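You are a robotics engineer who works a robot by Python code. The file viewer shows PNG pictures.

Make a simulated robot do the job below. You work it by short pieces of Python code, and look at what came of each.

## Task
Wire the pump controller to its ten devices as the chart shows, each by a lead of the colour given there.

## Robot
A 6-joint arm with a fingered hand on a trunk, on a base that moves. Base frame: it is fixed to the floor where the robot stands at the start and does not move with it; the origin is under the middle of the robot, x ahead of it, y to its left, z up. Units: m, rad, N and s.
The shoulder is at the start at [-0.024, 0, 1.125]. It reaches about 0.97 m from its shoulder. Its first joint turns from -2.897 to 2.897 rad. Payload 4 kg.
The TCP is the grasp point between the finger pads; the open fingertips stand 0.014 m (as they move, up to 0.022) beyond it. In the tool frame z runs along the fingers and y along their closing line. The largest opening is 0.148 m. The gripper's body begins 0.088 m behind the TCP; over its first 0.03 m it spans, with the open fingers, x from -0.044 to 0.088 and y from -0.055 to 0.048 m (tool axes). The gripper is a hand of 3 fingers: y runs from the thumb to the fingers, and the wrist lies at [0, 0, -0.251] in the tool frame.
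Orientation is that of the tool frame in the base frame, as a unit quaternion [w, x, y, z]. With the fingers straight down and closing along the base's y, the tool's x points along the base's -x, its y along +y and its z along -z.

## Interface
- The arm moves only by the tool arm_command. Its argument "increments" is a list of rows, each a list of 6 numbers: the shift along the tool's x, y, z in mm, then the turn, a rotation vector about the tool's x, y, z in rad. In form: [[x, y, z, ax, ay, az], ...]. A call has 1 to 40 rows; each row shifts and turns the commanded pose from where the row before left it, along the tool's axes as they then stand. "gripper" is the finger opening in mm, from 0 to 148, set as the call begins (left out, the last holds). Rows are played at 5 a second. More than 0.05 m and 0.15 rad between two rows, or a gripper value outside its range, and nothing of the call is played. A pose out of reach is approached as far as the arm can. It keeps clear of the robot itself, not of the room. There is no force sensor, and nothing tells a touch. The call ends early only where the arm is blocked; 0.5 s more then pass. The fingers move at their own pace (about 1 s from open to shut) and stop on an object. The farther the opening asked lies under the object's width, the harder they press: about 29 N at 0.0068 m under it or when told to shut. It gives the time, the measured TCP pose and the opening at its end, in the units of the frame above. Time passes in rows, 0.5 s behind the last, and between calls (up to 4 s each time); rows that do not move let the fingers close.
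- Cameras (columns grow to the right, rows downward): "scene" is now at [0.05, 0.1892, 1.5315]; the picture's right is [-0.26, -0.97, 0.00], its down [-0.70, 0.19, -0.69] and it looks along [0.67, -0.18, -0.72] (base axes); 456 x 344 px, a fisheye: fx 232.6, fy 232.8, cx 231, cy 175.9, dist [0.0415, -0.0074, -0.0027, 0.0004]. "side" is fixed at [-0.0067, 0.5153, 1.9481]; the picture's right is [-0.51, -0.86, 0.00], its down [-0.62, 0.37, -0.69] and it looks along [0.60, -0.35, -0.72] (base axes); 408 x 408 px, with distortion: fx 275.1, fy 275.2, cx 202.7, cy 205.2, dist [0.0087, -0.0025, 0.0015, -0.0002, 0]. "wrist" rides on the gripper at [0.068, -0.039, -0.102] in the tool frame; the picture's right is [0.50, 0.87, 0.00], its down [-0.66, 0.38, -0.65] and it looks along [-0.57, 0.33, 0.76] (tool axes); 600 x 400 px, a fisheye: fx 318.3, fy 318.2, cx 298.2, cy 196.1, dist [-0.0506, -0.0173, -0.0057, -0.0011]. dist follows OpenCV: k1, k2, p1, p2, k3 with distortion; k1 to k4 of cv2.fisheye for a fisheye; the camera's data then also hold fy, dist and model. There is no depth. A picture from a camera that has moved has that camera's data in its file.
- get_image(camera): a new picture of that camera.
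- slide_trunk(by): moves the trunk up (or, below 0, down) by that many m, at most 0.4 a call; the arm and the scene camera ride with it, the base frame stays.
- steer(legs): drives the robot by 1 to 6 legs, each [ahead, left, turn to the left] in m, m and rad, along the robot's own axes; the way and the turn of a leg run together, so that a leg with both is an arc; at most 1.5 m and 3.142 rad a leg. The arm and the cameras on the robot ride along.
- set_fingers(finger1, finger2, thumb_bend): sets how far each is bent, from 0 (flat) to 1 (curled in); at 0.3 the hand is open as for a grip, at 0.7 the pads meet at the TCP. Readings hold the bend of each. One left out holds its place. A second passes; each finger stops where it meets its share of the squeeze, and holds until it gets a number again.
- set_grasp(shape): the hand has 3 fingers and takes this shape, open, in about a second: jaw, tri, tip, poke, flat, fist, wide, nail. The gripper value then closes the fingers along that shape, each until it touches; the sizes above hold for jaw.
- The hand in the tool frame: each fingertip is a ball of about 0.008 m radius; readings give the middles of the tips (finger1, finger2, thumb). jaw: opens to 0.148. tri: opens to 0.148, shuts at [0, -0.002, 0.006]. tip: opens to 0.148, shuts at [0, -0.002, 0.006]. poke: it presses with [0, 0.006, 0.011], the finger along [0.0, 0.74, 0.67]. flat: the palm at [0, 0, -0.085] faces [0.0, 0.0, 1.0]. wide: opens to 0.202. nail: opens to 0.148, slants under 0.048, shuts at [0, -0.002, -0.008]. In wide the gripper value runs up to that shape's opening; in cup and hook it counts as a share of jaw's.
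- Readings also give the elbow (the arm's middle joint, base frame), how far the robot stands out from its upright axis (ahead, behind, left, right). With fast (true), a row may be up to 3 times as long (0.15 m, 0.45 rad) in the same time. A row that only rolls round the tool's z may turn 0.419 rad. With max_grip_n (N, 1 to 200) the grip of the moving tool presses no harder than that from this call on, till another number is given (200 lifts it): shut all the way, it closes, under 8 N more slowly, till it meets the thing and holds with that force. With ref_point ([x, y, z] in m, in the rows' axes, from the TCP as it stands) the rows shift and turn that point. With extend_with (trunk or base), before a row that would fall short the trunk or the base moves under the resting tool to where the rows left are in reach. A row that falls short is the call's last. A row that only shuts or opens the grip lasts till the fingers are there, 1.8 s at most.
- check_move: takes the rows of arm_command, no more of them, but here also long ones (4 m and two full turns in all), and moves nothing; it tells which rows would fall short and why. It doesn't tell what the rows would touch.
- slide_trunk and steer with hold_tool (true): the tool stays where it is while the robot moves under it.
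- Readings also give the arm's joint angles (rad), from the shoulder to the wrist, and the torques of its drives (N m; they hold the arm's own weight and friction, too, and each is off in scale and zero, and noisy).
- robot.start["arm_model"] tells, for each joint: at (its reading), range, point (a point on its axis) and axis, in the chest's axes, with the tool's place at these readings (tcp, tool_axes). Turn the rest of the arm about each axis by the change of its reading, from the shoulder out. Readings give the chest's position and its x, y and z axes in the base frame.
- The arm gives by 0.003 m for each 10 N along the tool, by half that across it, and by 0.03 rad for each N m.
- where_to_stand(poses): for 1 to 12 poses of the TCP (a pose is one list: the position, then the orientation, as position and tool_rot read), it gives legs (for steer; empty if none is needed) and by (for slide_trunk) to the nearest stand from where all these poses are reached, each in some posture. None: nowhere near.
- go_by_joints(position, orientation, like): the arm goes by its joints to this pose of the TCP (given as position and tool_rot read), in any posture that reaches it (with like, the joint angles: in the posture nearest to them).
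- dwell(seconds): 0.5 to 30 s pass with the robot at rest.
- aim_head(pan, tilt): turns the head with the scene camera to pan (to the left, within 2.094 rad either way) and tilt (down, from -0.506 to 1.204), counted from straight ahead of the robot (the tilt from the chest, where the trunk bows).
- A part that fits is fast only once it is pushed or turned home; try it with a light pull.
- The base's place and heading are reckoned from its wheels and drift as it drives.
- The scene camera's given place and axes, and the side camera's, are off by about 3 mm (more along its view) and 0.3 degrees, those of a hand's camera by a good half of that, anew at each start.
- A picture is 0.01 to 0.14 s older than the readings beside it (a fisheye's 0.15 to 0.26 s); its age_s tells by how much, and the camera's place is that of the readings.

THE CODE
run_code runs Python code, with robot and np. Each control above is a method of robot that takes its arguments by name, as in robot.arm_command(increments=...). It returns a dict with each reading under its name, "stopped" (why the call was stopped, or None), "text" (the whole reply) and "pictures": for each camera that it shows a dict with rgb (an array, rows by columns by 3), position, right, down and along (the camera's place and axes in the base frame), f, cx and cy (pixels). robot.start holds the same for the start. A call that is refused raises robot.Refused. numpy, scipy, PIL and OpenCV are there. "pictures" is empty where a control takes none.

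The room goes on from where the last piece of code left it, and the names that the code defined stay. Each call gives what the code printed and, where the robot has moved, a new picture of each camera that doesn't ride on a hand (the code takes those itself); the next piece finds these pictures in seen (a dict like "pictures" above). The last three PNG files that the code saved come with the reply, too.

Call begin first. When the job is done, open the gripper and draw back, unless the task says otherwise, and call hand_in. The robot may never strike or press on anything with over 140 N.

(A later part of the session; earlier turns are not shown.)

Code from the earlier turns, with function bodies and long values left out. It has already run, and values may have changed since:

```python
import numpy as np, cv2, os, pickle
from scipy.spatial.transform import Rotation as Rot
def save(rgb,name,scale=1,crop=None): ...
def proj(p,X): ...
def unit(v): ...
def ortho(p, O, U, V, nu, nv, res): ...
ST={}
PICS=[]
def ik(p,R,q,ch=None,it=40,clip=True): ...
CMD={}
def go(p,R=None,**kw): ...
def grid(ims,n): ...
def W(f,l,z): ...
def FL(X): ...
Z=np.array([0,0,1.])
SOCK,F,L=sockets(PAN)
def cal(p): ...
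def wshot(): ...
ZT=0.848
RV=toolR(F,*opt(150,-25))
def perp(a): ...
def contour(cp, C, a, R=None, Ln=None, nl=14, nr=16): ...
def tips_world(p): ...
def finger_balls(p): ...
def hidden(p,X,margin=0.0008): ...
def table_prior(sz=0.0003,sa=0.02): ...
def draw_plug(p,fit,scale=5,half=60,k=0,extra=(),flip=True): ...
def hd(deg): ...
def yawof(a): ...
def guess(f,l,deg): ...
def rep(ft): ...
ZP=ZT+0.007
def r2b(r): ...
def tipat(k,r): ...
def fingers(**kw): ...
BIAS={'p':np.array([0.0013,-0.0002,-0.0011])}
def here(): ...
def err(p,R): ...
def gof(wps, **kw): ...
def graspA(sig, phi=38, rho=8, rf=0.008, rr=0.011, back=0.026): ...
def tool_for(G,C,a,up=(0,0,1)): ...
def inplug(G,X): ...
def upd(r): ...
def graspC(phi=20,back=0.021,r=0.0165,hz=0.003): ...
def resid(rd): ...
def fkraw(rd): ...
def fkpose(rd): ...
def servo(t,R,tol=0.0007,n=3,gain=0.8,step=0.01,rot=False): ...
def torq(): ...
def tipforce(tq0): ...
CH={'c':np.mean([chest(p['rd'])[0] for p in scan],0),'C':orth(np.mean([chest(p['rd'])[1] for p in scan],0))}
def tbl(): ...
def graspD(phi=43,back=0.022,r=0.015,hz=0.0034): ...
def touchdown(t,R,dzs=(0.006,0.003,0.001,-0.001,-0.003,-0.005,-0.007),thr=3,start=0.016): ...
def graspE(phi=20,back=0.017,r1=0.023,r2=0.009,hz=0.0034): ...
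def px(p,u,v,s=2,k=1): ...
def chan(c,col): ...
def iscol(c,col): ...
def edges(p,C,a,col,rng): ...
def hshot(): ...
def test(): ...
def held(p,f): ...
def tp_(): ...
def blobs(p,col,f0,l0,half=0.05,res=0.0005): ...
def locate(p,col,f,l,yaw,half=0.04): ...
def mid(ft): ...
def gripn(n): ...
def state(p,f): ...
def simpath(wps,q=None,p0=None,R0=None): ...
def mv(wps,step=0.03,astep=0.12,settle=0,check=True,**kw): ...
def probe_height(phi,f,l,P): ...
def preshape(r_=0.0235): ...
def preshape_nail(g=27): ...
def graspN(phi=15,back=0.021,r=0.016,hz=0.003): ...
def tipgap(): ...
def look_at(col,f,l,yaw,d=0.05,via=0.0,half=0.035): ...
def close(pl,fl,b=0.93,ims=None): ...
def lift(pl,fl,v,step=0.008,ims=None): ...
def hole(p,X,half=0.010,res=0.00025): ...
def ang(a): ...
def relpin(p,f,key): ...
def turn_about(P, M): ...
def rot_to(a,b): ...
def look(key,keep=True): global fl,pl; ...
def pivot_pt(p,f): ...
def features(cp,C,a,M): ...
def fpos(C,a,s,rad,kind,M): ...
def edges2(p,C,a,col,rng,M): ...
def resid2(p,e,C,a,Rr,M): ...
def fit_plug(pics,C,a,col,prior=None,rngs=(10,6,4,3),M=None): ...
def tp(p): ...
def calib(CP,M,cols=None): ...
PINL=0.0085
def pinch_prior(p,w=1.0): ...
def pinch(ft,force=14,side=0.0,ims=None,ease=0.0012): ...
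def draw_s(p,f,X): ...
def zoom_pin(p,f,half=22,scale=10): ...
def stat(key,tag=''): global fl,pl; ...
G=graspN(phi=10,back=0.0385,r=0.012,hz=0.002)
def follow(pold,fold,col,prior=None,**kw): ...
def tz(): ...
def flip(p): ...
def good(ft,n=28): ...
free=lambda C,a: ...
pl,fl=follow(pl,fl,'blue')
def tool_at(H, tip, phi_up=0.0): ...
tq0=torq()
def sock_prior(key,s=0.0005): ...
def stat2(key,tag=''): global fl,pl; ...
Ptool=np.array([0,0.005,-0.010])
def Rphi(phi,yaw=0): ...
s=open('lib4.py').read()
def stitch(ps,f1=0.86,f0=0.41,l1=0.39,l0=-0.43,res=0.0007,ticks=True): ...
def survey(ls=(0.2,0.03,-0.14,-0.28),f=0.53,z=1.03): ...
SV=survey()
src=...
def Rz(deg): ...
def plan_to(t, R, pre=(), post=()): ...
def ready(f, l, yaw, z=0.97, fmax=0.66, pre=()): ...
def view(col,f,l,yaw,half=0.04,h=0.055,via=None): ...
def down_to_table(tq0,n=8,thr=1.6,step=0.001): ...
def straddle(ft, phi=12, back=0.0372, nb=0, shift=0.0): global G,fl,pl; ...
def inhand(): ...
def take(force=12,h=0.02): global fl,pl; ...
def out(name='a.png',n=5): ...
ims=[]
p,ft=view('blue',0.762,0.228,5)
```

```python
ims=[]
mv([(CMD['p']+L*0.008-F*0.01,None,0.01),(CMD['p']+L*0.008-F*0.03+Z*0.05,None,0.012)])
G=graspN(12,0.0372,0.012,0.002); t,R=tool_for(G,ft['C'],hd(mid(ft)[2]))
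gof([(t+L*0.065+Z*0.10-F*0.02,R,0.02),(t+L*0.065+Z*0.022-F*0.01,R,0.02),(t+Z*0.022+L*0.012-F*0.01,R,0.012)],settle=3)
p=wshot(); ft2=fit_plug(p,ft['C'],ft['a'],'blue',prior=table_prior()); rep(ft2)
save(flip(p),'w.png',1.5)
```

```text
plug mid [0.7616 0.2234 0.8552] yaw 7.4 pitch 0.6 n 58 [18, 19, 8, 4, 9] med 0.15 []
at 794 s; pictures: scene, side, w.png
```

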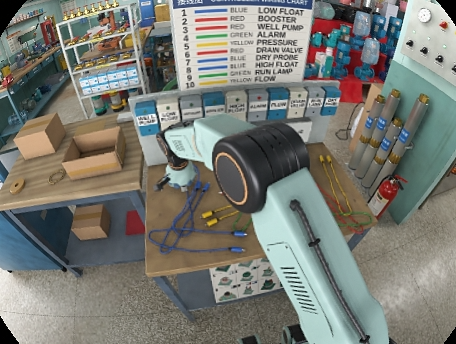

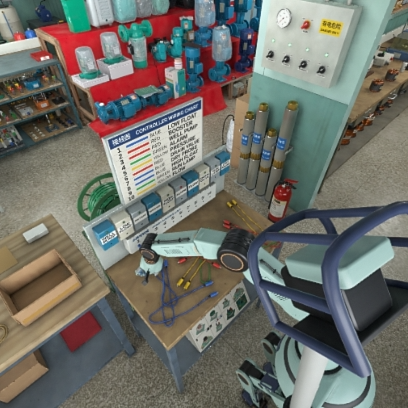

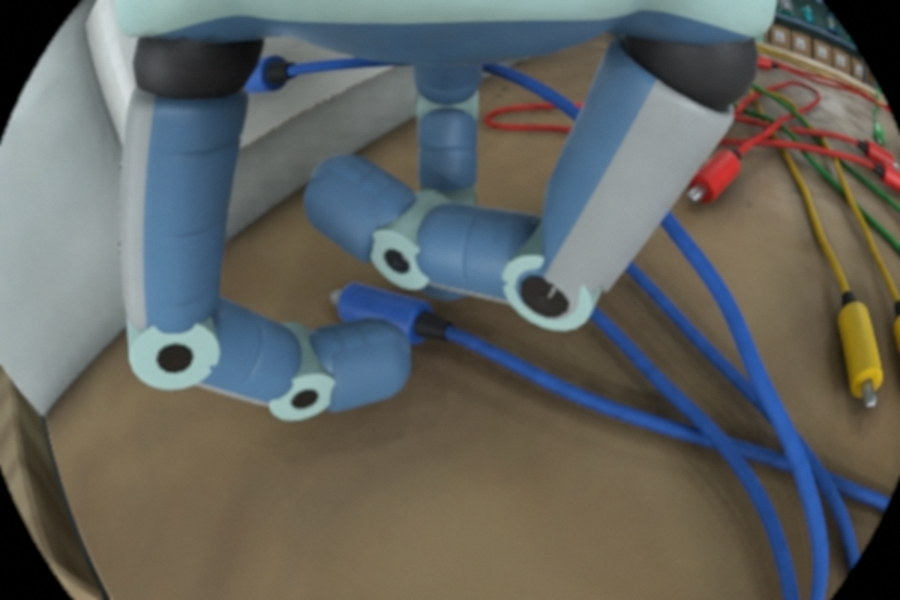

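```python
ims=[]
h=straddle(ft2,phi=14)
if h<11.2: take()
out(); save(flip(pl),'w.png',1.5)
```

```text
plug mid [0.7618 0.223  0.8552] yaw 7.0 pitch 0.4 n 60 [23, 20, 1, 8, 8] med 0.21 []
  down [(8.95, 1.9)] [11.  10.3]
   C [ 2.2  0.6 -0.6] yaw 1.0 pitch 0.6 | back 35.4 offset 3.7 | tips [[-33.1, 17.5, 3.1], [-33.4, -16.8, 2.4]] n [17, 20, 0, 4, 6] 0.12
  light [(11.0, -11.9), (10.0, -12.6)] gap 18.8 [8.8 9.7] [ 1.  -0.9  2.3]
  tight [(10.7, -11.1), (9.8, -9.3)] gap 18.7 [10.7  9. ]
   C [0.  1.2 6.6] yaw 0.5 pitch 10.6 | back 39.2 offset 4.4 | tips [[-39.7, 9.9, 4.6], [-39.0, -8.7, 2.9]] n [17, 20, 0, 1, 0] 0.13
   C [ 0.9 -0.3  4.9] yaw -0.1 pitch 11.8 | back 39.7 offset 5.5 | tips [[-39.4, 8.8, 2.4], [-38.8, -8.3, 2.3]] n [19, 20, 0, 0, 0] 0.15
  up gap 17.1 yaw 6.6 pitch 11.7 [0.7775 0.224  0.8788]
at 810 s; pictures: scene, side, a.png, w.png
```

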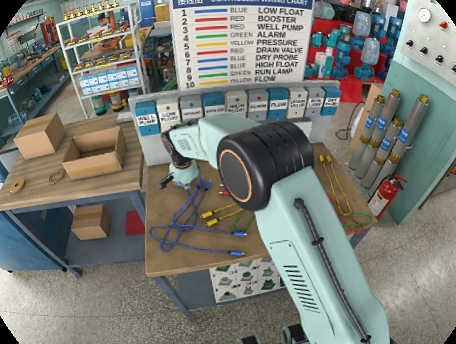

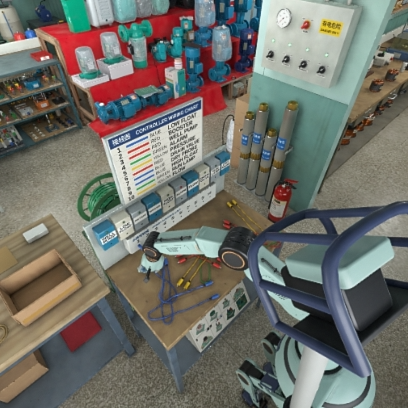

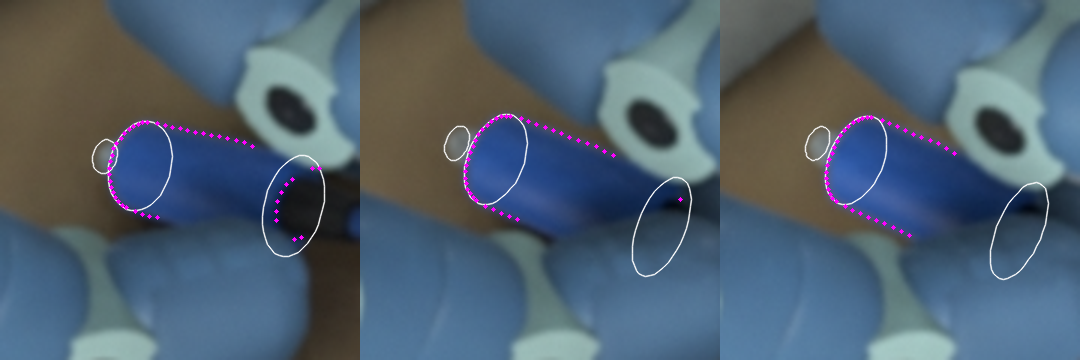

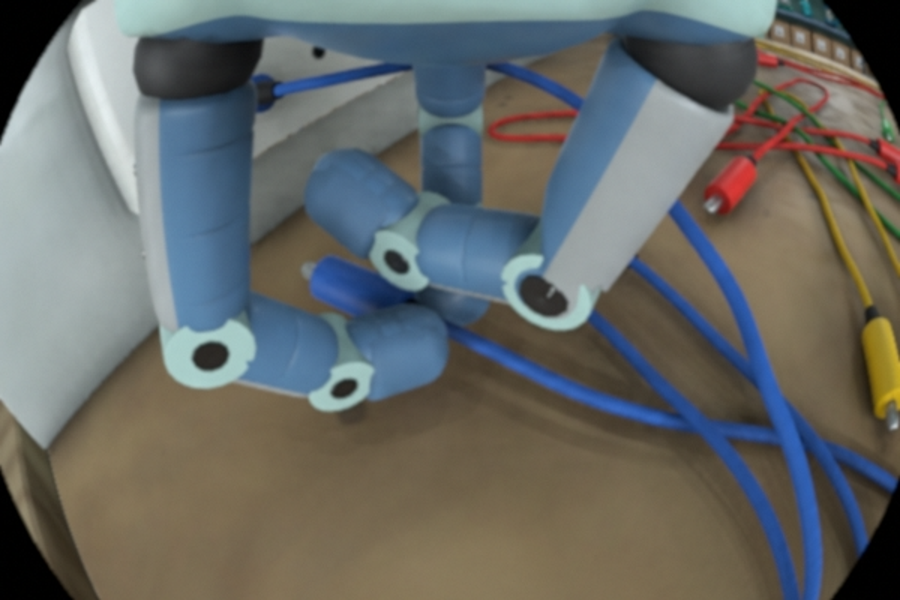

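```python
src='''
def Rins(phi,rho): return Rot.from_rotvec(F*np.radians(rho)).as_matrix()@Rphi(phi)
def need_roll(key,phi=23):
    sg=np.sign(SOCK[key]@L+0.012)
    for rho in range(0,61,5):
        R=Rins(phi,sg*rho); u=Rins(0,sg*rho)@[0,0,-1.]; t=SOCK[key]-F*0.014+u*0.003-R@Ptool
        q,e=ik(t,R,np.array([-0.36*sg,0.8,0.9,-0.2*sg,0.96,0.4*sg]),(CH['c'],CH['C']))
        if e<1e-3 and q[2]>0.66: return float(sg*rho)
    raise RuntimeError('no roll')
INS={}
def sockpose(key,dist,phi=None,rho=None):
    phi=INS['phi'] if phi is None else phi; rho=INS['rho'] if rho is None else rho
    H=held(pl,fl); R=Rins(phi,rho); u=Rins(0,rho)@[0,0,-1.]; lft=np.cross(u,F); a=R@H['a']
    R=Rot.from_rotvec(-u*np.clip(np.arctan2(a@lft,a@F),-0.2,0.2)).as_matrix()@R
    return SOCK[key]-F*dist-R@(H['C']+H['a']*PINL),R
def look(key,keep=True):
    global pl,fl
    pl,fl=follow(pl,fl,fl['col']); Xh=hole(pl,SOCK[key]); tip=fl['C']+fl['a']*PINL; d=FL(tip-(SOCK[key] if Xh is None else Xh))
    print('   pin-hole',(d*1000).round(1),ang(fl['a']),'| hole',None if Xh is None else (FL(Xh-SOCK[key])*1000).round(1)[1:],'| hand',(np.array(inhand())*1000).round(1),'gap %.1f'%(tipgap()*1000),fl['kinds'],'%.2f'%fl['med'])
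    if keep: ims.append(draw_plug(pl,fl,3,60,extra=[(SOCK[key] if Xh is None else Xh,0.003)]))
    return d,Xh
def present(key,pre=(),rho=None,phi=16,dist=0.035,step=0.015):
    INS.update(key=key,phi=phi,rho=need_roll(key) if rho is None else rho); INS['u']=Rins(0,INS['rho'])@[0,0,-1.]
    t,R=sockpose(key,dist); w=plan_to(t-F*0.03,R,pre,[(t,R)])
    gof(w,step=step,astep=0.10,settle=2); d,Xh=look(key,False); good(fl,20)
    t,R=sockpose(key,0.014); gof([(t,R,0.008)],settle=3); d,Xh=look(key); good(fl,20)
    go(CMD['p']-L*d[1]-Z*d[2]+F*(-d[0]-0.009),step=0.004,settle=2); d,Xh=look(key,False); good(fl,20)
    d2,Xh2=look(key); d=(d+d2)/2
    go(CMD['p']-L*d[1]*0.9-Z*d[2]*0.9+F*(-d[0]-0.0035),step=0.003,settle=2)
def seat(key,thr=3.0,n=9):
    global tq0,pl,fl
    tq0=torq(); o=[]
    for i in range(n):
        go(CMD['p']+F*(0.002 if i<1 else 0.0013),step=0.002); f=tipforce(tq0); o.append(round(float(f[0]),1))
        if i>=2 and f[0]<-thr: break
    go(CMD['p'],settle=0); pl,fl=follow(pl,fl,fl['col']); print('  seat',o,'tip',(FL(fl['C']+fl['a']*PINL-SOCK[key])*1000).round(1),ang(fl['a']))
    ims.append(zoom_pin(pl,fl,20,9))
'''
open('lib17.py','w').write(src); exec(src)
print({k:need_roll(k) for k in SOCK})
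ims=[]
t0=here()[0]
present('d2',pre=[(t0+L*0.04-F*0.01+Z*0.01,None),(t0+L*0.05-F*0.03+Z*0.12,None)])
seat('d2')
out(); save(flip(pl),'w.png',1.5)
```

```text
{'c1': 0.0, 'd1': 30.0, 'c2': 0.0, 'd2': 15.0, 'c3': 0.0, 'd3': 0.0, 'c4': 0.0, 'd4': 0.0, 'c5': 0.0, 'd5': 0.0, 'c6': -0.0, 'd6': -0.0, 'c7': -0.0, 'd7': -0.0, 'c8': -0.0, 'd8': -0.0, 'c9': -0.0, 'd9': -15.0, 'c10': -0.0, 'd10': -30.0}
   pin-hole [-35.    0.6  -0.1] yaw -4.8 pitch 16.6 | hole [-3.  -0.8] | hand [39.2  0.4  5.3] gap 17.1 [16, 20, 0, 0, 1] 0.33
   pin-hole [-14.3  -2.8  -3.8] yaw -5.7 pitch 15.5 | hole [ 0.  -0.3] | hand [39.3 -0.2  4.9] gap 17.1 [18, 20, 0, 1, 2] 0.16
   pin-hole [-8.  -0.2  0.9] yaw -5.9 pitch 15.2 | hole [-0.4  0.1] | hand [38.9 -0.7  4.2] gap 17.1 [18, 20, 0, 0, 2] 0.27
   pin-hole [-8.2 -0.   1.6] yaw -5.5 pitch 17.9 | hole [-0.4  0.1] | hand [38.7 -0.   5.6] gap 17.1 [14, 20, 0, 0, 0] 0.08
  seat [-1.8, -2.2, -2.7, -3.3] tip [ 0.5  0.2 -0. ] yaw -6.1 pitch 19.7
at 821 s; pictures: scene, side, a.png, w.png
```

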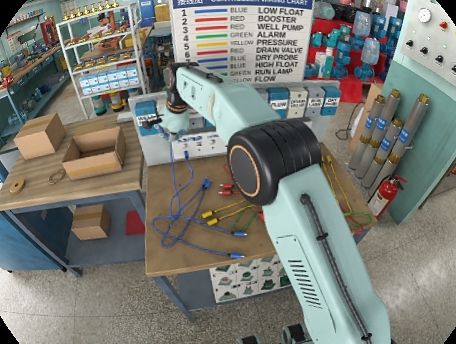

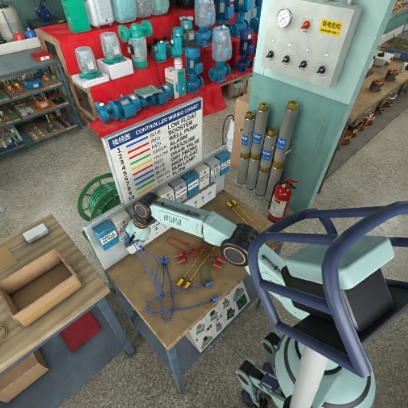

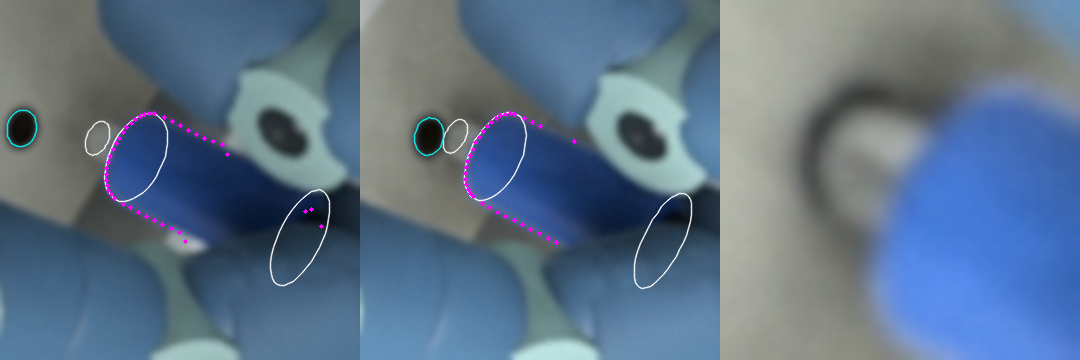

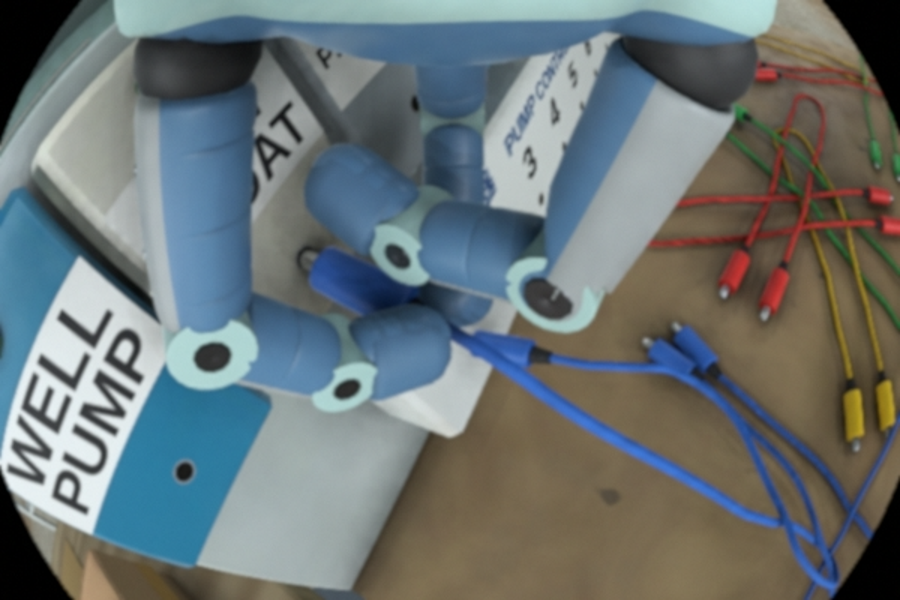

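```python
src='''
def tipmid(): t,R=here(); return t+R@np.mean(ST['r']['fingertips'][:2],0)
def level(key,phi=23,up=0.0035,extra=0.0045):
    global pl,fl,tq0
    go(CMD['p']+F*0.002,step=0.002)
    u=INS['u']; S=SOCK[key]; m=tipmid(); v=m-S-u*up; r=np.linalg.norm(v); goal=S+u*up-F*(r-extra)
    R0=CMD['R']; R1=Rins(phi,INS['rho']); rv=Rot.from_matrix(R1@R0.T).as_rotvec(); t0=here()[0]; c0=CMD['p'].copy(); w=[]
    for s in (0.25,0.5,0.75,1.0):
        d=unit(unit(v)*(1-s)-F*s); P=S+u*up+d*(r-extra*s); M=Rot.from_rotvec(rv*s).as_matrix()
        w.append((c0+(P+M@(t0-m))-t0,M@R0,0.004))
    mv(w,settle=1); e=FL(tipmid()-S-u*up); go(CMD['p']-(L*e[1]+Z*e[2])*0.8,step=0.003)
    fl=dict(fl); fl['a']=F.copy(); fl['C']=S-F*0.006; f=stat2(key,'  level'); ims.append(draw_plug(pl,fl,3)); return f
def push(key,n=9,fmax=24,step=0.003):
    global pl,fl
    tq=torq(); f0=4.0; home=0; u=INS['u']
    for i in range(n):
        e=FL(tipmid()-SOCK[key]-u*0.0035); go(CMD['p']+F*step-(L*e[1]+Z*e[2])*0.3,step=0.004,settle=1)
        pl=hshot(); fl=fit_plug(pl,fl['C']+F*0.0005,F,fl['col'],prior=sock_prior(key)); f=tipforce(tq); g=(fl['C']-SOCK[key])@F
        print('   push F %.1f %.1f %.1f'%(f[0]-f0,f[1],f[2]),'tips',(FL(tipmid()-SOCK[key])*1000).round(1),'front %.1f'%(g*1000),ang(fl['a']),'gap %.1f'%(tipgap()*1000),fl['n'])
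        if g>-0.0009 and (tipmid()-SOCK[key])@F>-0.0372: home+=1
        if home>=2 or f0-f[0]>fmax or fl['n']<12: break
    ims.append(draw_plug(pl,fl,3)); return home
def release(key,back=0.028):
    global pl,fl
    u=INS['u']; go(CMD['p']-F*0.014,step=0.004,settle=1); tq=torq(); o=[]
    for i in range(3):
        go(CMD['p']-F*(back-0.014)/3,step=0.003); o.append((round(float(tipforce(tq)[0]),1),round(float((tipmid()-SOCK[key])@F*1000),1)))
    pl=hshot(); fl=fit_plug(pl,SOCK[key],F,fl['col'],prior=sock_prior(key)); print('  pull',o,'front %.1f'%((fl['C']-SOCK[key])@F*1000),ang(fl['a']),fl['kinds'])
    go(CMD['p']+u*0.002,max_grip_n=25); fingers(finger1=0.62,finger2=0.62)
    if tipgap()<0.028: fingers(finger1=0.62,finger2=0.62)
    mv([(CMD['p']+u*0.035-F*0.005,None,0.01),(CMD['p']+u*0.05-F*0.012-CMD['R'][:,0]*0.03,None,0.015)],settle=3)
    return inspect_plug(key,fl['col'])
def inspect_plug(key,col):
    p=wshot(); f=fit_plug(p,SOCK[key],F,col,prior=sock_prior(key,0.0007)); print('  seated',key,'front %.1f'%((f['C']-SOCK[key])@F*1000),ang(f['a']),f['kinds'],'%.2f'%f['med']); ims.append(draw_plug(p,f,3)); return p
'''
open('lib17.py','a').write(src); exec(src)
ims=[]
level('d2'); h=push('d2'); print(h)
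out(); save(flip(pl),'w.png',1.5)
```

```text
level F [-7.5 -0.9  0.7] gap 19.8 tips [-44.1  -0.7   3.8] front [-7.3  0.7  0.2] yaw -1.4 pitch -3.6 back 36.9 off [-2.3  1.3] [18, 12, 0, 0, 0]
   push F -5.5 0.7 -0.0 tips [-41.6  -1.2   5.7] front -3.3 yaw -1.6 pitch -2.4 gap 20.1 27
   push F -8.8 -0.8 0.6 tips [-41.   -0.3   4.6] front -4.6 yaw -0.6 pitch -2.8 gap 19.5 29
   push F -11.7 -0.7 1.2 tips [-39.4   0.4   4.7] front -2.9 yaw -2.7 pitch -3.5 gap 19.6 31
   push F -9.2 0.2 0.8 tips [-37.2  -1.1   2.6] front -2.9 yaw -2.0 pitch -1.8 gap 19.3 27
   push F -10.0 -0.5 0.2 tips [-35.8   0.3   2.3] front -0.6 yaw -3.2 pitch -3.4 gap 19.0 31
   push F -13.7 -0.5 -0.3 tips [-34.9  -0.5   2.9] front 0.3 yaw -3.4 pitch -4.7 gap 18.6 23
2
at 827 s; pictures: scene, side, a.png, w.png
```

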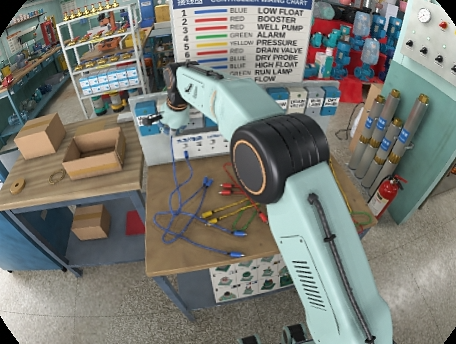

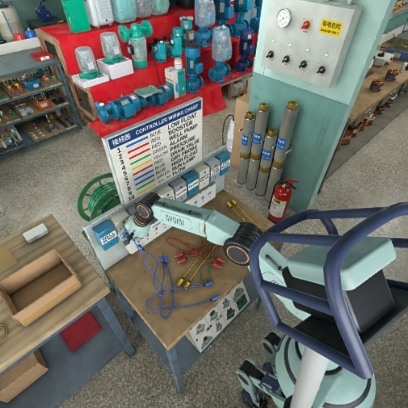

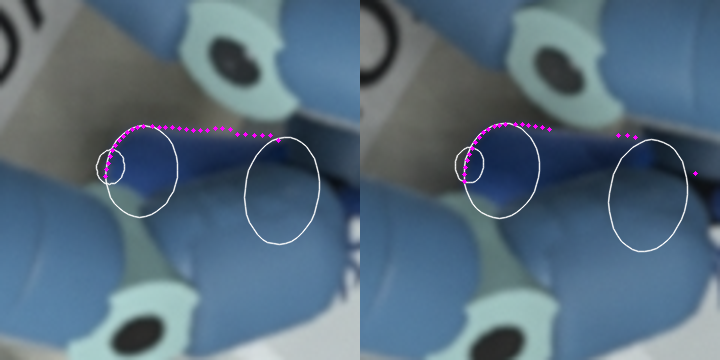

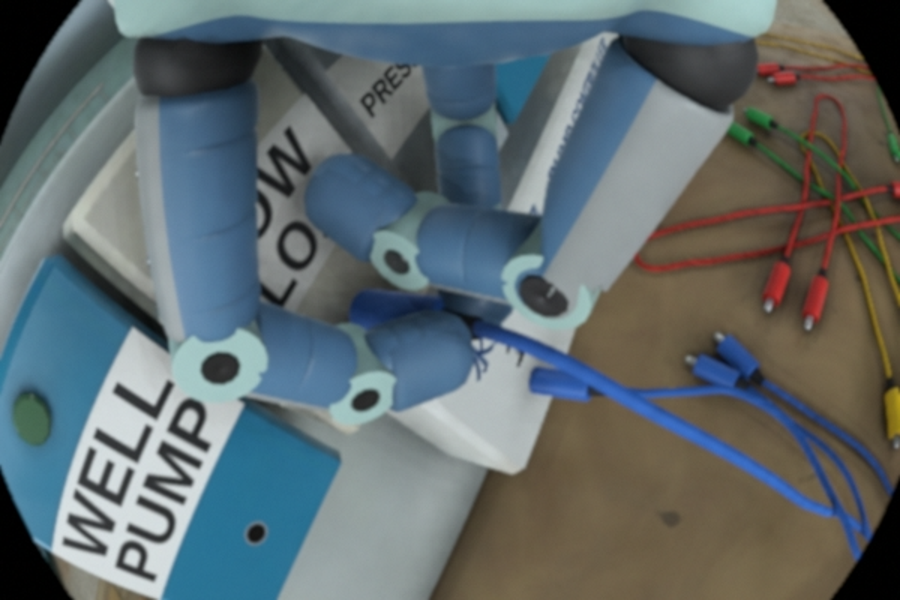

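```python
ims=[]
p=release('d2'); out(); save(flip(p),'w.png',1.5)
```

```text
pull [(3.7, -40.5), (0.4, -45.1), (-0.1, -47.2)] front -2.4 yaw -0.3 pitch -1.8 [15, 10, 0, 0, 0]
  seated d2 front -1.1 yaw 0.7 pitch -2.8 [36, 20, 6, 14, 9] 0.26
at 835 s; pictures: scene, side, a.png, w.png
```

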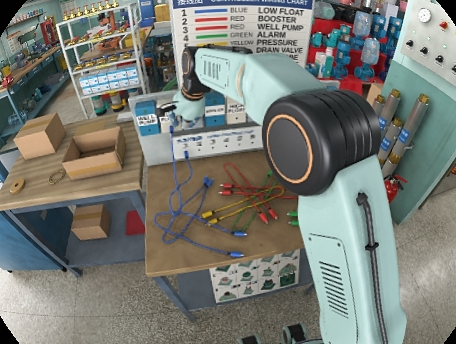

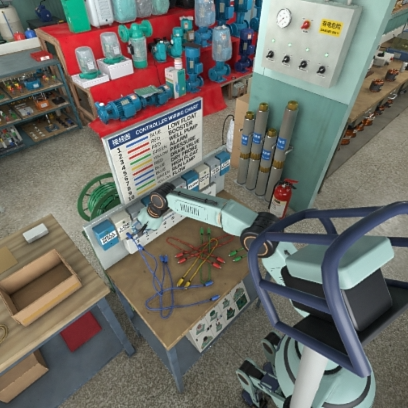

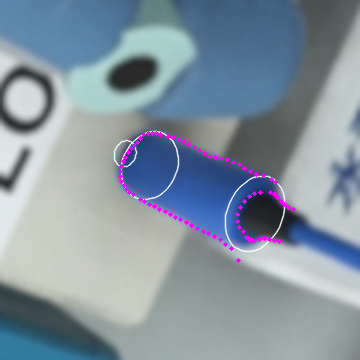

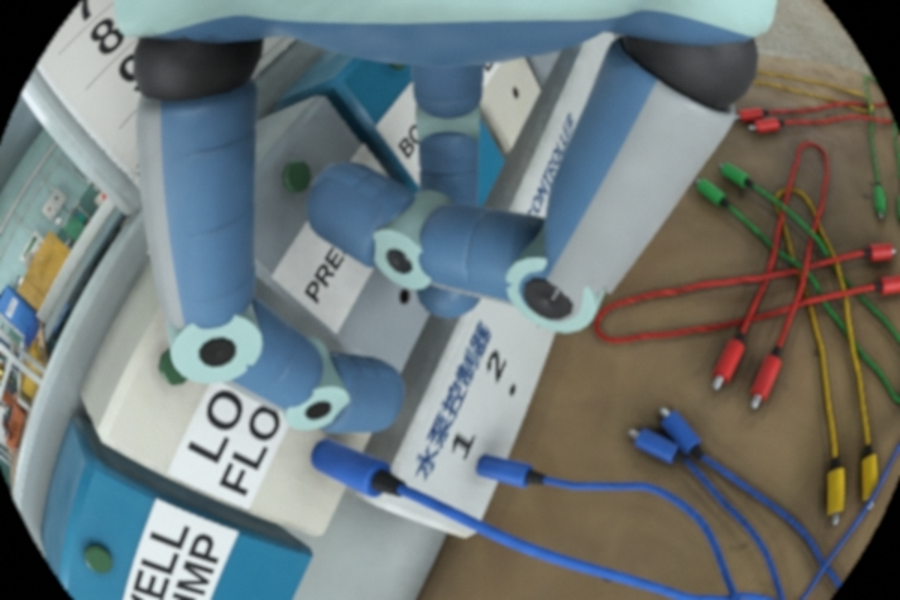

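```python
def face(p,key,hw=0.035,up=0.06,dn=0.022,res=0.0002):
    return ortho(p,SOCK[key]+L*hw+Z*up,-L,-Z,int(2*hw/res),int((up+dn)/res),res)
ps=[cal(q) if 'tool' not in q else q for q in PICS[-6:]]
o=[]
for q in ps:
    im=face(q,'d2').copy(); cv2.circle(im,(175,300),35,(255,255,0),1); o.append(im)
save(grid(o,3),'a.png')
```

```text
at 835 s; pictures: a.png
```

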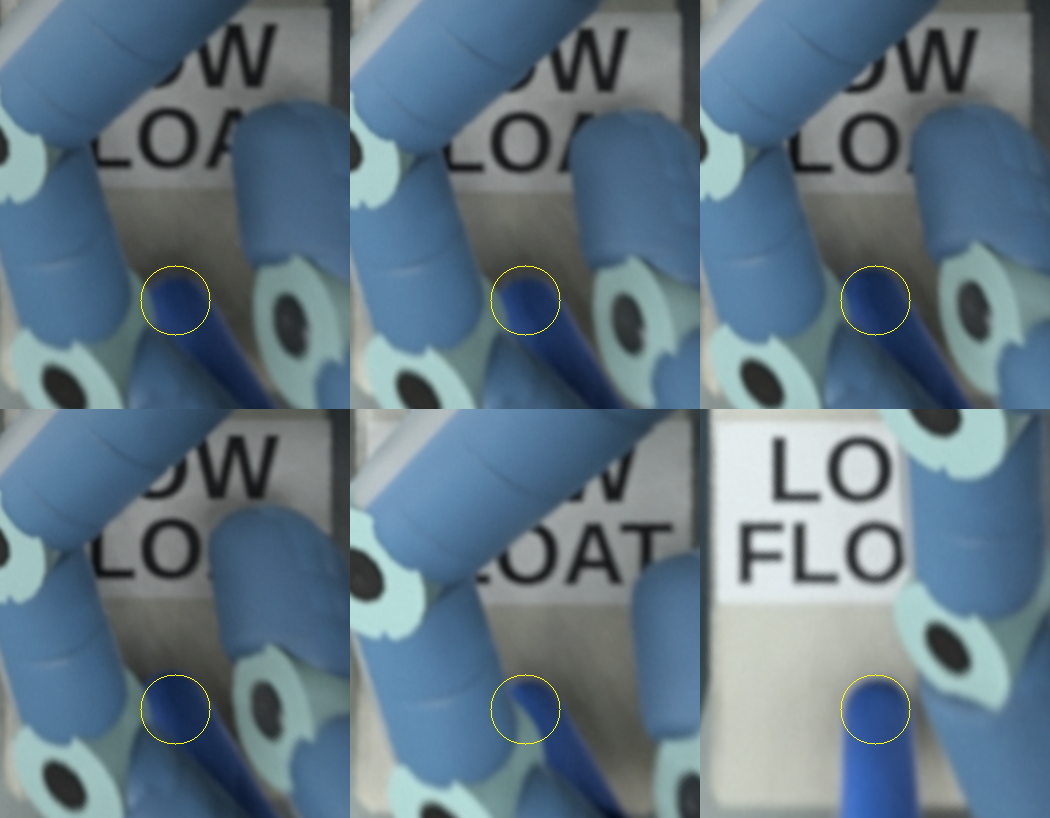

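```python
ims=[]
def leave(z=None):
    t=here()[0]; return [(W(0.63,t@L*0.9,max(t[2],0.99) if z is None else z),None)]
ready(0.66,-0.22,17,pre=leave())
p,ft=view('red',0.684,-0.211,17,half=0.03)
ft2=locate(p,'red',0.70,-0.232,17,0.03); rep(ft2)
save(flip(p),'w.png',1.5); save(np.hstack([draw_plug(p,ft,3),draw_plug(p,ft2,3)]),'a.png')
```

```text
([(19.7, -8.1), (19.6, -8.3), (-27.5, -40.3)], [0.69, 0.69, 1.0])
  plug mid [ 0.6802 -0.2125  0.8549] yaw 18.8 pitch -0.1 n 77 [36, 20, 10, 2, 9] med 0.21 []
  plug mid [ 0.6986 -0.2324  0.8551] yaw 17.4 pitch -0.3 n 66 [36, 11, 8, 2, 9] med 0.18 []
at 850 s; pictures: scene, side, w.png, a.png
```

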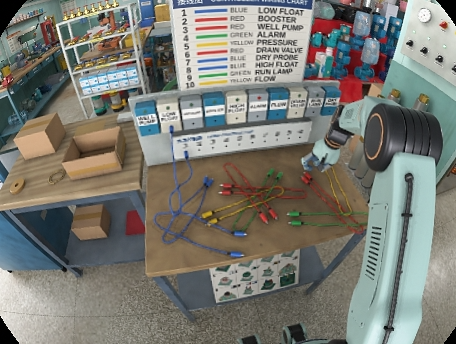

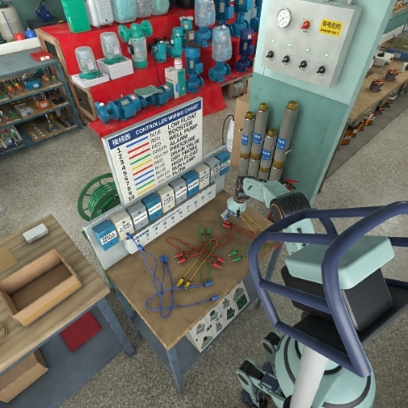

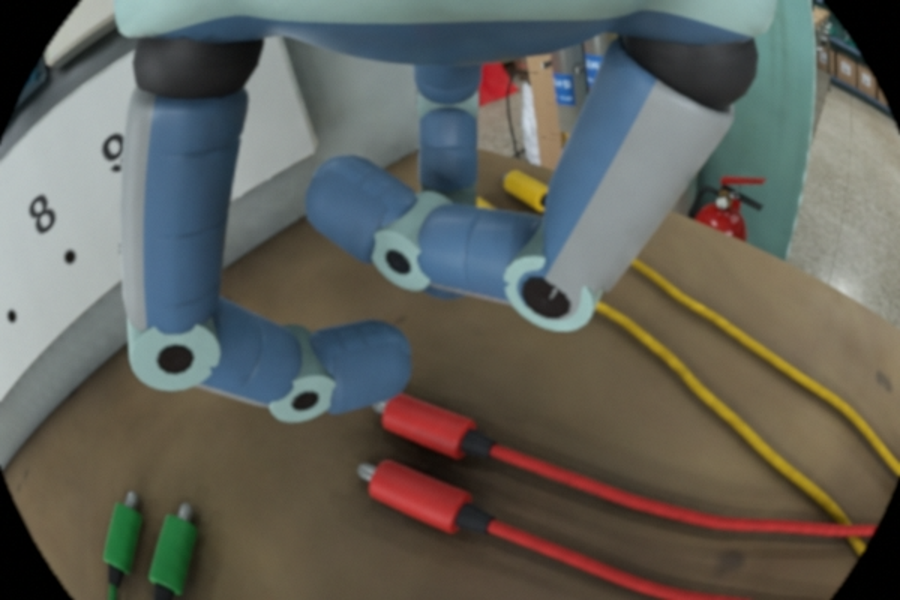

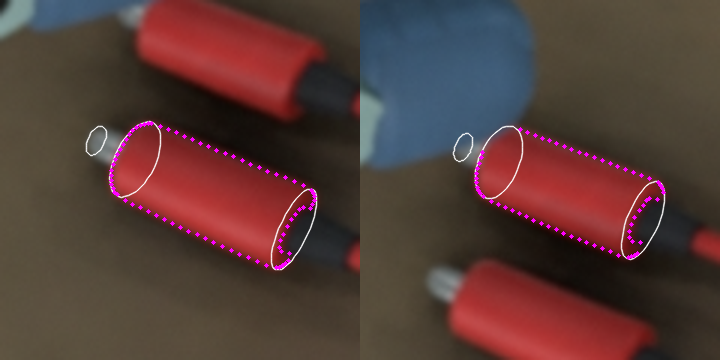

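```python
ims=[]
h=straddle(ft,phi=14,nb=-1,shift=0.001)
if h<11.2: take()
out(); save(flip(pl),'w.png',1.5)
```

```text
plug mid [ 0.6789 -0.2114  0.8552] yaw 18.3 pitch -1.9 n 65 [26, 20, 1, 10, 8] med 0.19 []
  down [(10.3, 2.5)] [11.4 11.2]
   C [ 1.1 -0.5 -0.7] yaw 1.2 pitch -0.4 | back 34.5 offset 3.4 | tips [[-33.6, 17.1, 3.0], [-33.1, -16.8, 2.7]] n [19, 20, 3, 4, 8] 0.11
  light [(7.5, -13.4), (15.1, -9.8)] gap 21.2 [13.  10.5] [ 0.8 -1.5  4.2]
  tight [(-1.0, -21.7), (11.5, -10.0)] gap 16.6 [20.3 10.6]
   C [-13.9  16.9  14. ] yaw 30.3 pitch 15.9 | back 36.4 offset 4.7 | tips [[-47.5, -0.5, 13.6], [-38.2, -10.1, 3.8]] n [2, 0, 0, 0, 0] 0.25
   C [-21.8  13.   16.2] yaw 35.5 pitch 20.2 | back 29.9 offset 2.1 | tips [[-47.6, -3.4, 12.3], [-38.8, -9.5, 3.7]] n [3, 0, 0, 0, 0] 1.50
  up gap 13.7 yaw 56.3 pitch 20.2 [ 0.6682 -0.2004  0.8902]
at 867 s; pictures: scene, side, a.png, w.png
```

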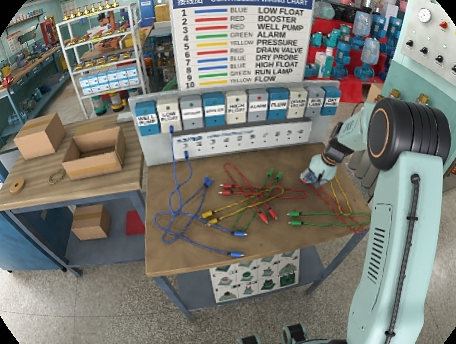

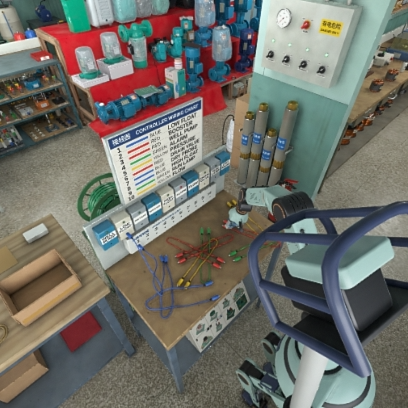

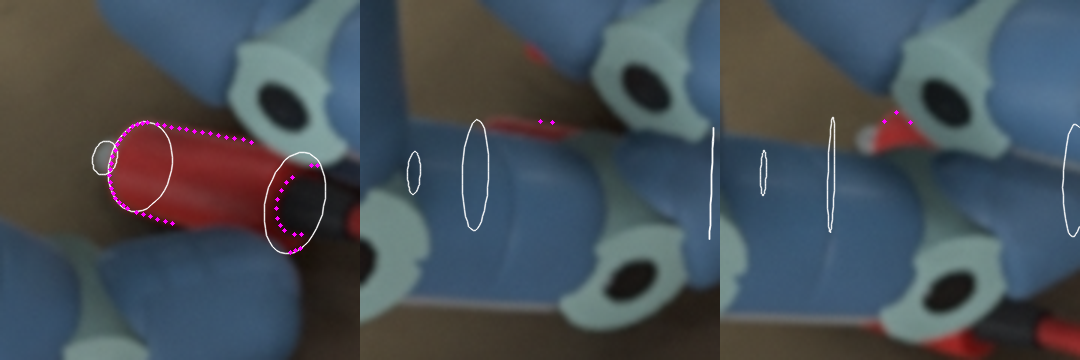

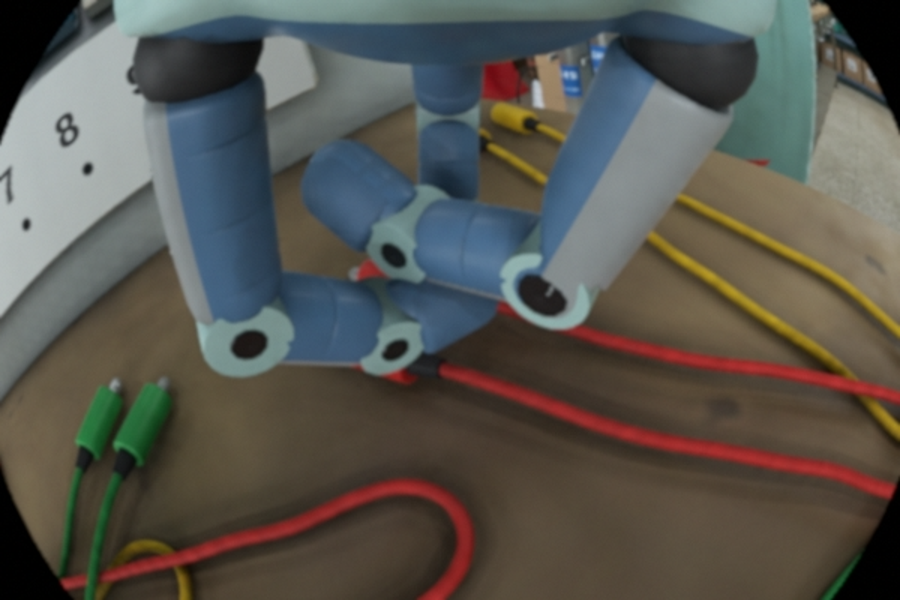

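```python
src='''
def straddle(ft,phi=14,back=0.0372,shift=0.0,ease=0.002):
    # tips down on both sides of the sleeve
    global G,pl,fl
    col=ft['col']; G=graspN(phi,back,0.012,0.002)
    p,ft=look_at(col,*mid(ft),d=0.035,half=0.028); good(ft,22)
    a=hd(yawof(ft['a'])); C=ft['C'].copy(); C[2]=ZP; t,R=tool_for(G,C,a); lft=np.cross(Z,a); t=t+lft*shift
    gof([(t+Z*0.024,R,0.02),(t+Z*0.016,R,0.01)],max_grip_n=2); servo(t+Z*0.016,R,tol=0.001,n=2); go(CMD['p']-Z*0.002); tq=torq()
    for i in range(14):
        h=tz().mean(); go(CMD['p']-Z*(0.003 if h>14.5 else 0.0012),step=0.004); f=tipforce(tq)
        if f[2]>1.6 and (h<17 or f[2]>3): break
    h=tz(); go(CMD['p']+Z*(ease+0.00025*max(0,f[2]-1.6)),settle=1)
    pl=hshot(); fl=fit_plug(pl,ft['C'],ft['a'],col,prior=table_prior(0.0007)); print('  down',h,round(float(f[2]),1),tz(),'hand',(np.array(inhand())*1000).round(1),fl['kinds']); ims.append(draw_plug(pl,fl,3))
    return h.mean()
def drag(v,dyaw=0):
    # with the tips astride, slide the plug over the table by v, then rise and look again
    f,l,yaw=mid(fl); col=fl['col']; n=np.linalg.norm(v)
    mv([(CMD['p']+Z*0.001+v,None,0.004),(CMD['p']+Z*0.001+v-unit(v)*0.005,None,0.004),(CMD['p']+Z*0.025+v-unit(v)*0.005,None,0.008)])
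    v=v*(1-0.006/n); return view(col,f+v@F,l+v@L,yaw+dyaw,half=0.03)
def take(force=12,h=0.02):
    global pl,fl
    col=fl['col']; fingers(finger1=1.0,finger2=1.0); tq=torq(); go(CMD['p']-Z*0.0015,settle=1); r=[x[0] for x in tp_()[0][:2]]
    if abs(r[0]-r[1])<4: f=down_to_table(tq,6); r=[x[0] for x in tp_()[0][:2]]
    print('  light',tp_()[0][:2],'gap %.1f'%(tipgap()*1000),tz())
    if abs(r[0]-r[1])>=4 or not 0.0165<tipgap()<0.0225:
        gripn(25); mv([(CMD['p']+Z*0.004,None)]); print('  LIGHT PINCH BAD'); return False
    go(CMD['p']+Z*0.0015,max_grip_n=force); fingers(finger1=1.0,finger2=1.0); print('  tight',tp_()[0][:2],'gap %.1f'%(tipgap()*1000),tz())
    pl,fl=follow(pl,fl,col); 
    go(CMD['p']+Z*h,step=0.005,settle=2); pl,fl=follow(pl,fl,col); ims.append(draw_plug(pl,fl,3)); hh=np.array(inhand())*1000
    print('  up gap %.1f'%(tipgap()*1000),ang(fl['a']),FL(fl['C']),'hand',hh.round(1),fl['kinds'],'%.2f'%fl['med'])
    return fl['n']>=20 and 34<hh[0]<44 and fl['C'][2]>ZP+h*0.6 and tipgap()>0.0155
'''
open('lib16.py','a').write(src); exec(src)
ims=[]
go(CMD['p']+Z*0.05,step=0.015); preshape_nail(24)
p,ft=view('red',0.68,-0.211,18,half=0.03)
ft2=locate(p,'red',0.70,-0.234,17,0.03); rep(ft2)
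h=straddle(ft,shift=0.001)
p,ft=drag(np.cross(Z,hd(18))*0.028,-5)
ft2=locate(p,'red',0.70,-0.234,17,0.03); rep(ft2)
out(); save(flip(p),'w.png',1.5)
```

```text
([(19.2, -8.1), (20.0, -8.0), (-25.4, -38.1)], [0.69, 0.69, 1.0])
  plug mid [ 0.6803 -0.2064  0.8551] yaw 21.6 pitch -0.3 n 75 [36, 20, 8, 2, 9] med 0.22 []
  plug mid [ 0.6993 -0.2315  0.8551] yaw 19.3 pitch -0.2 n 64 [35, 8, 8, 4, 9] med 0.19 []
  plug mid [ 0.6804 -0.2066  0.8552] yaw 20.5 pitch -1.1 n 62 [24, 20, 1, 9, 8] med 0.19 []
  down [12.2 12.8] 2.3 [13.8 14.3] hand [32.6  0.8  6.8] [11, 20, 6, 3, 9]
  plug mid [ 0.6773 -0.1888  0.8549] yaw 17.4 pitch -0.6 n 77 [36, 20, 8, 4, 9] med 0.14 []
  plug mid [ 0.6987 -0.2313  0.8547] yaw 19.3 pitch -0.3 n 75 [36, 15, 10, 5, 9] med 0.09 []
at 891 s; pictures: scene, side, a.png, w.png
```

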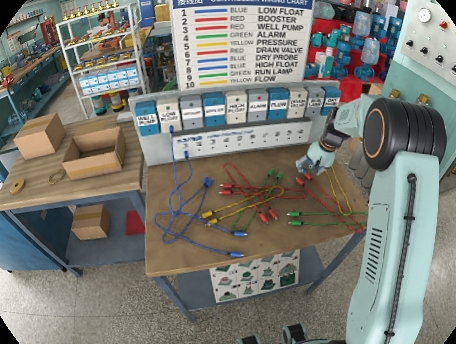

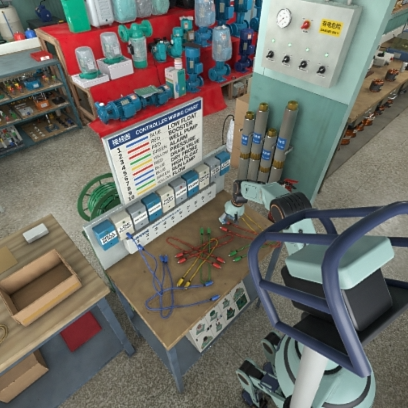

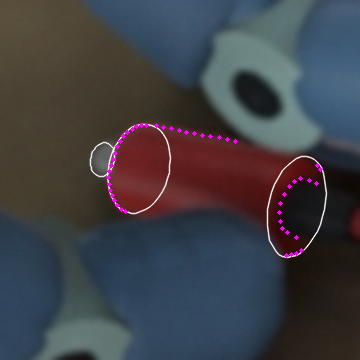

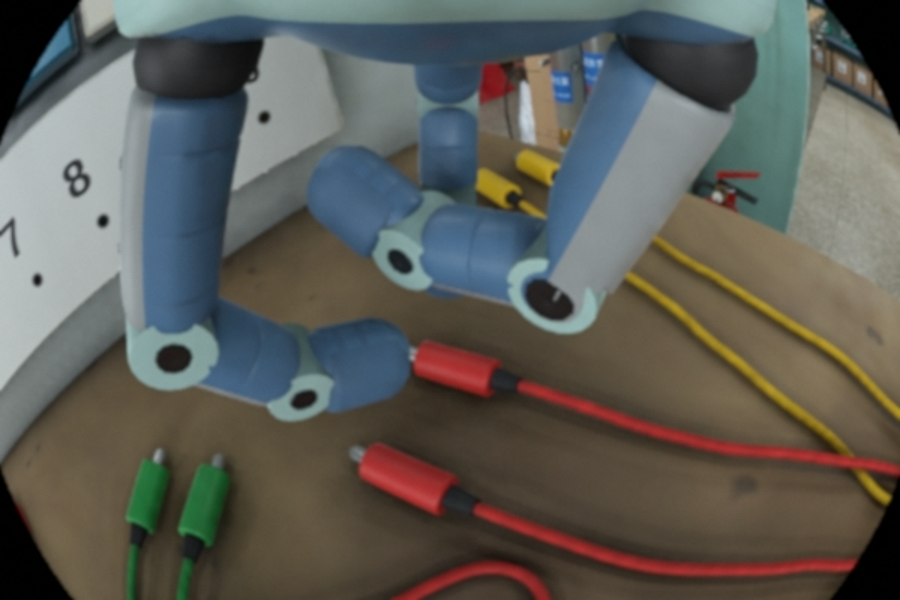

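```python
ims=[]
h=straddle(ft)
ok=h<10.8 and take()
if ok:
    present('c6',pre=[(here()[0]+Z*0.04,None)]); seat('c6')
out(); save(flip(pl),'w.png',1.5)
```

```text
plug mid [ 0.6769 -0.1884  0.8552] yaw 16.1 pitch -1.4 n 64 [27, 20, 3, 6, 8] med 0.13 []
  down [10.  10.2] 3.6 [8.9 9.5] hand [33.5 -0.6  2. ] [16, 20, 2, 4, 7]
  light [(10.0, -13.2), (11.0, -12.8)] gap 19.3 [9.7 9.7]
  tight [(9.5, -10.9), (11.1, -10.8)] gap 19.3 [9.8 9.9]
  up gap 18.6 yaw 19.9 pitch 10.6 [ 0.688  -0.1847  0.878 ] hand [36.6 -0.2  3.8] [12, 20, 0, 1, 2] 0.22
   pin-hole [-31.6  -1.5  -4.9] yaw -0.7 pitch 9.2 | hole None | hand [38.4 -0.   3.5] gap 18.6 [12, 20, 0, 2, 2] 0.20
   pin-hole [-11.7  -3.1  -3.9] yaw -1.3 pitch 9.0 | hole [-0.4 -0.1] | hand [38.8 -0.3  3.7] gap 18.6 [12, 20, 0, 2, 2] 0.15
   pin-hole [-10.7   1.8   1.8] yaw 0.7 pitch 12.6 | hole [0.3 0.1] | hand [37.8 -0.   4.9] gap 18.6 [13, 20, 0, 1, 3] 0.09
   pin-hole [-9.8  0.8  0.5] yaw -0.5 pitch 9.3 | hole [0.5 0.1] | hand [38.6 -0.1  3.6] gap 18.6 [13, 20, 0, 2, 2] 0.20
  seat [-0.6, -0.3, -1.2, -2.0, -3.0, -4.1] tip [ 1.8 -1.1 -1.4] yaw -0.6 pitch 7.0
at 922 s; pictures: scene, side, a.png, w.png
```

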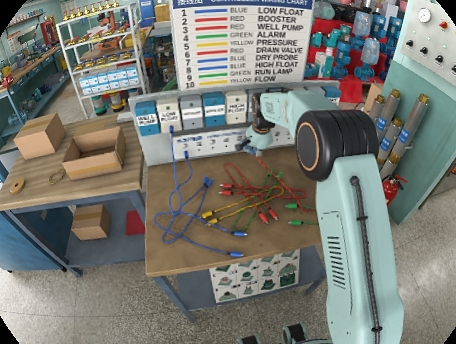

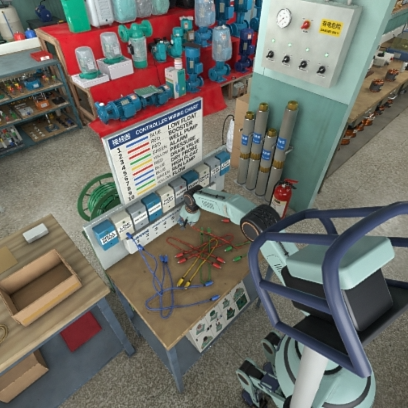

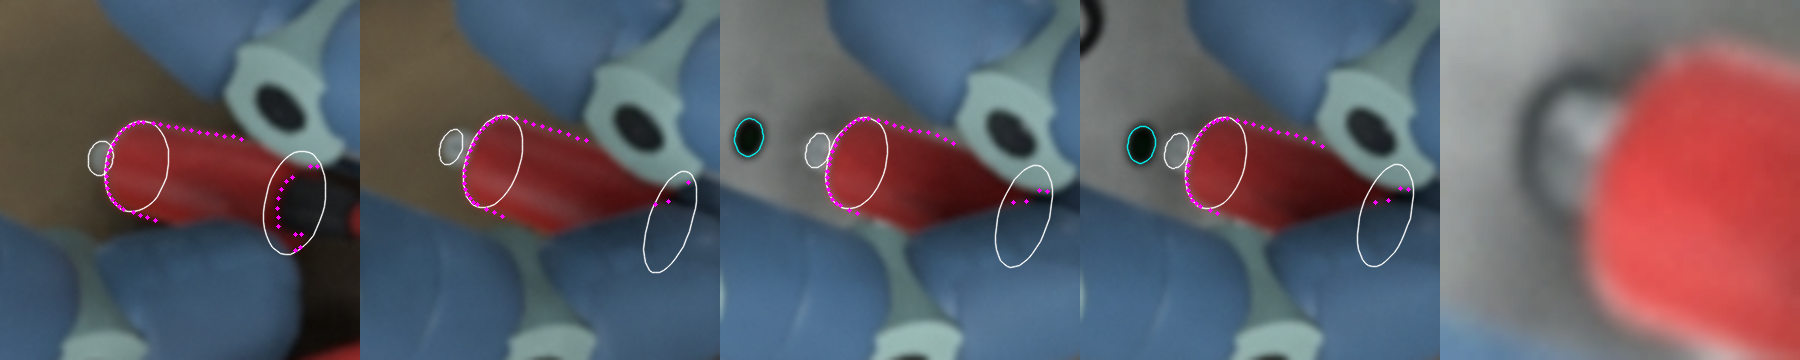

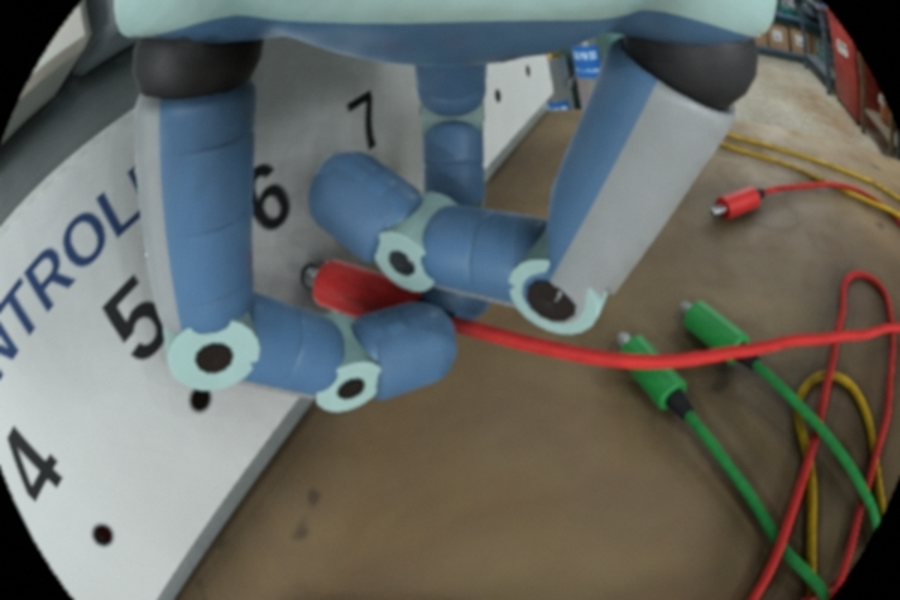

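```python
src='''
def home(key):
    level(key); h=push(key)
    if h>=2: return release(key)
    print('NOT HOME'); return pl
'''
open('lib17.py','a').write(src); exec(src)
ims=[]
p=home('c6'); out(); save(flip(p),'w.png',1.5)
```

```text
level F [-7.3 -0.5  0.7] gap 20.1 tips [-41.7  -0.1   3.1] front [-7.8  1.4 -0.2] yaw -4.3 pitch -6.6 back 33.9 off [-3.9 -0.6] [11, 12, 0, 0, 1]
   push F -7.4 -0.1 -0.0 tips [-39.6  -2.    3.9] front -4.1 yaw -0.3 pitch -4.4 gap 18.9 25
   push F -11.4 -0.5 0.5 tips [-40.   -1.1   4.4] front -3.0 yaw -1.2 pitch -2.6 gap 18.5 23
   push F -7.6 -0.2 -0.4 tips [-35.9  -0.5   2.8] front -1.5 yaw -8.3 pitch -8.9 gap 18.5 26
   push F -12.7 0.5 -0.4 tips [-35.2  -0.7   3.1] front -1.9 yaw -4.4 pitch -4.8 gap 19.1 22
   push F -15.8 -0.8 -0.5 tips [-35.    0.    3.5] front 0.8 yaw -3.6 pitch -4.0 gap 20.4 20
   push F -19.2 1.6 -0.1 tips [-34.4  -0.6   3. ] front 1.0 yaw -2.2 pitch -1.9 gap 19.6 21
  pull [(2.7, -37.9), (0.2, -43.3), (-1.0, -43.9)] front 0.0 yaw -0.9 pitch -2.2 [17, 11, 0, 0, 3]
  seated c6 front -0.4 yaw -0.7 pitch -2.9 [36, 16, 7, 14, 9] 0.21
at 936 s; pictures: scene, side, a.png, w.png
```

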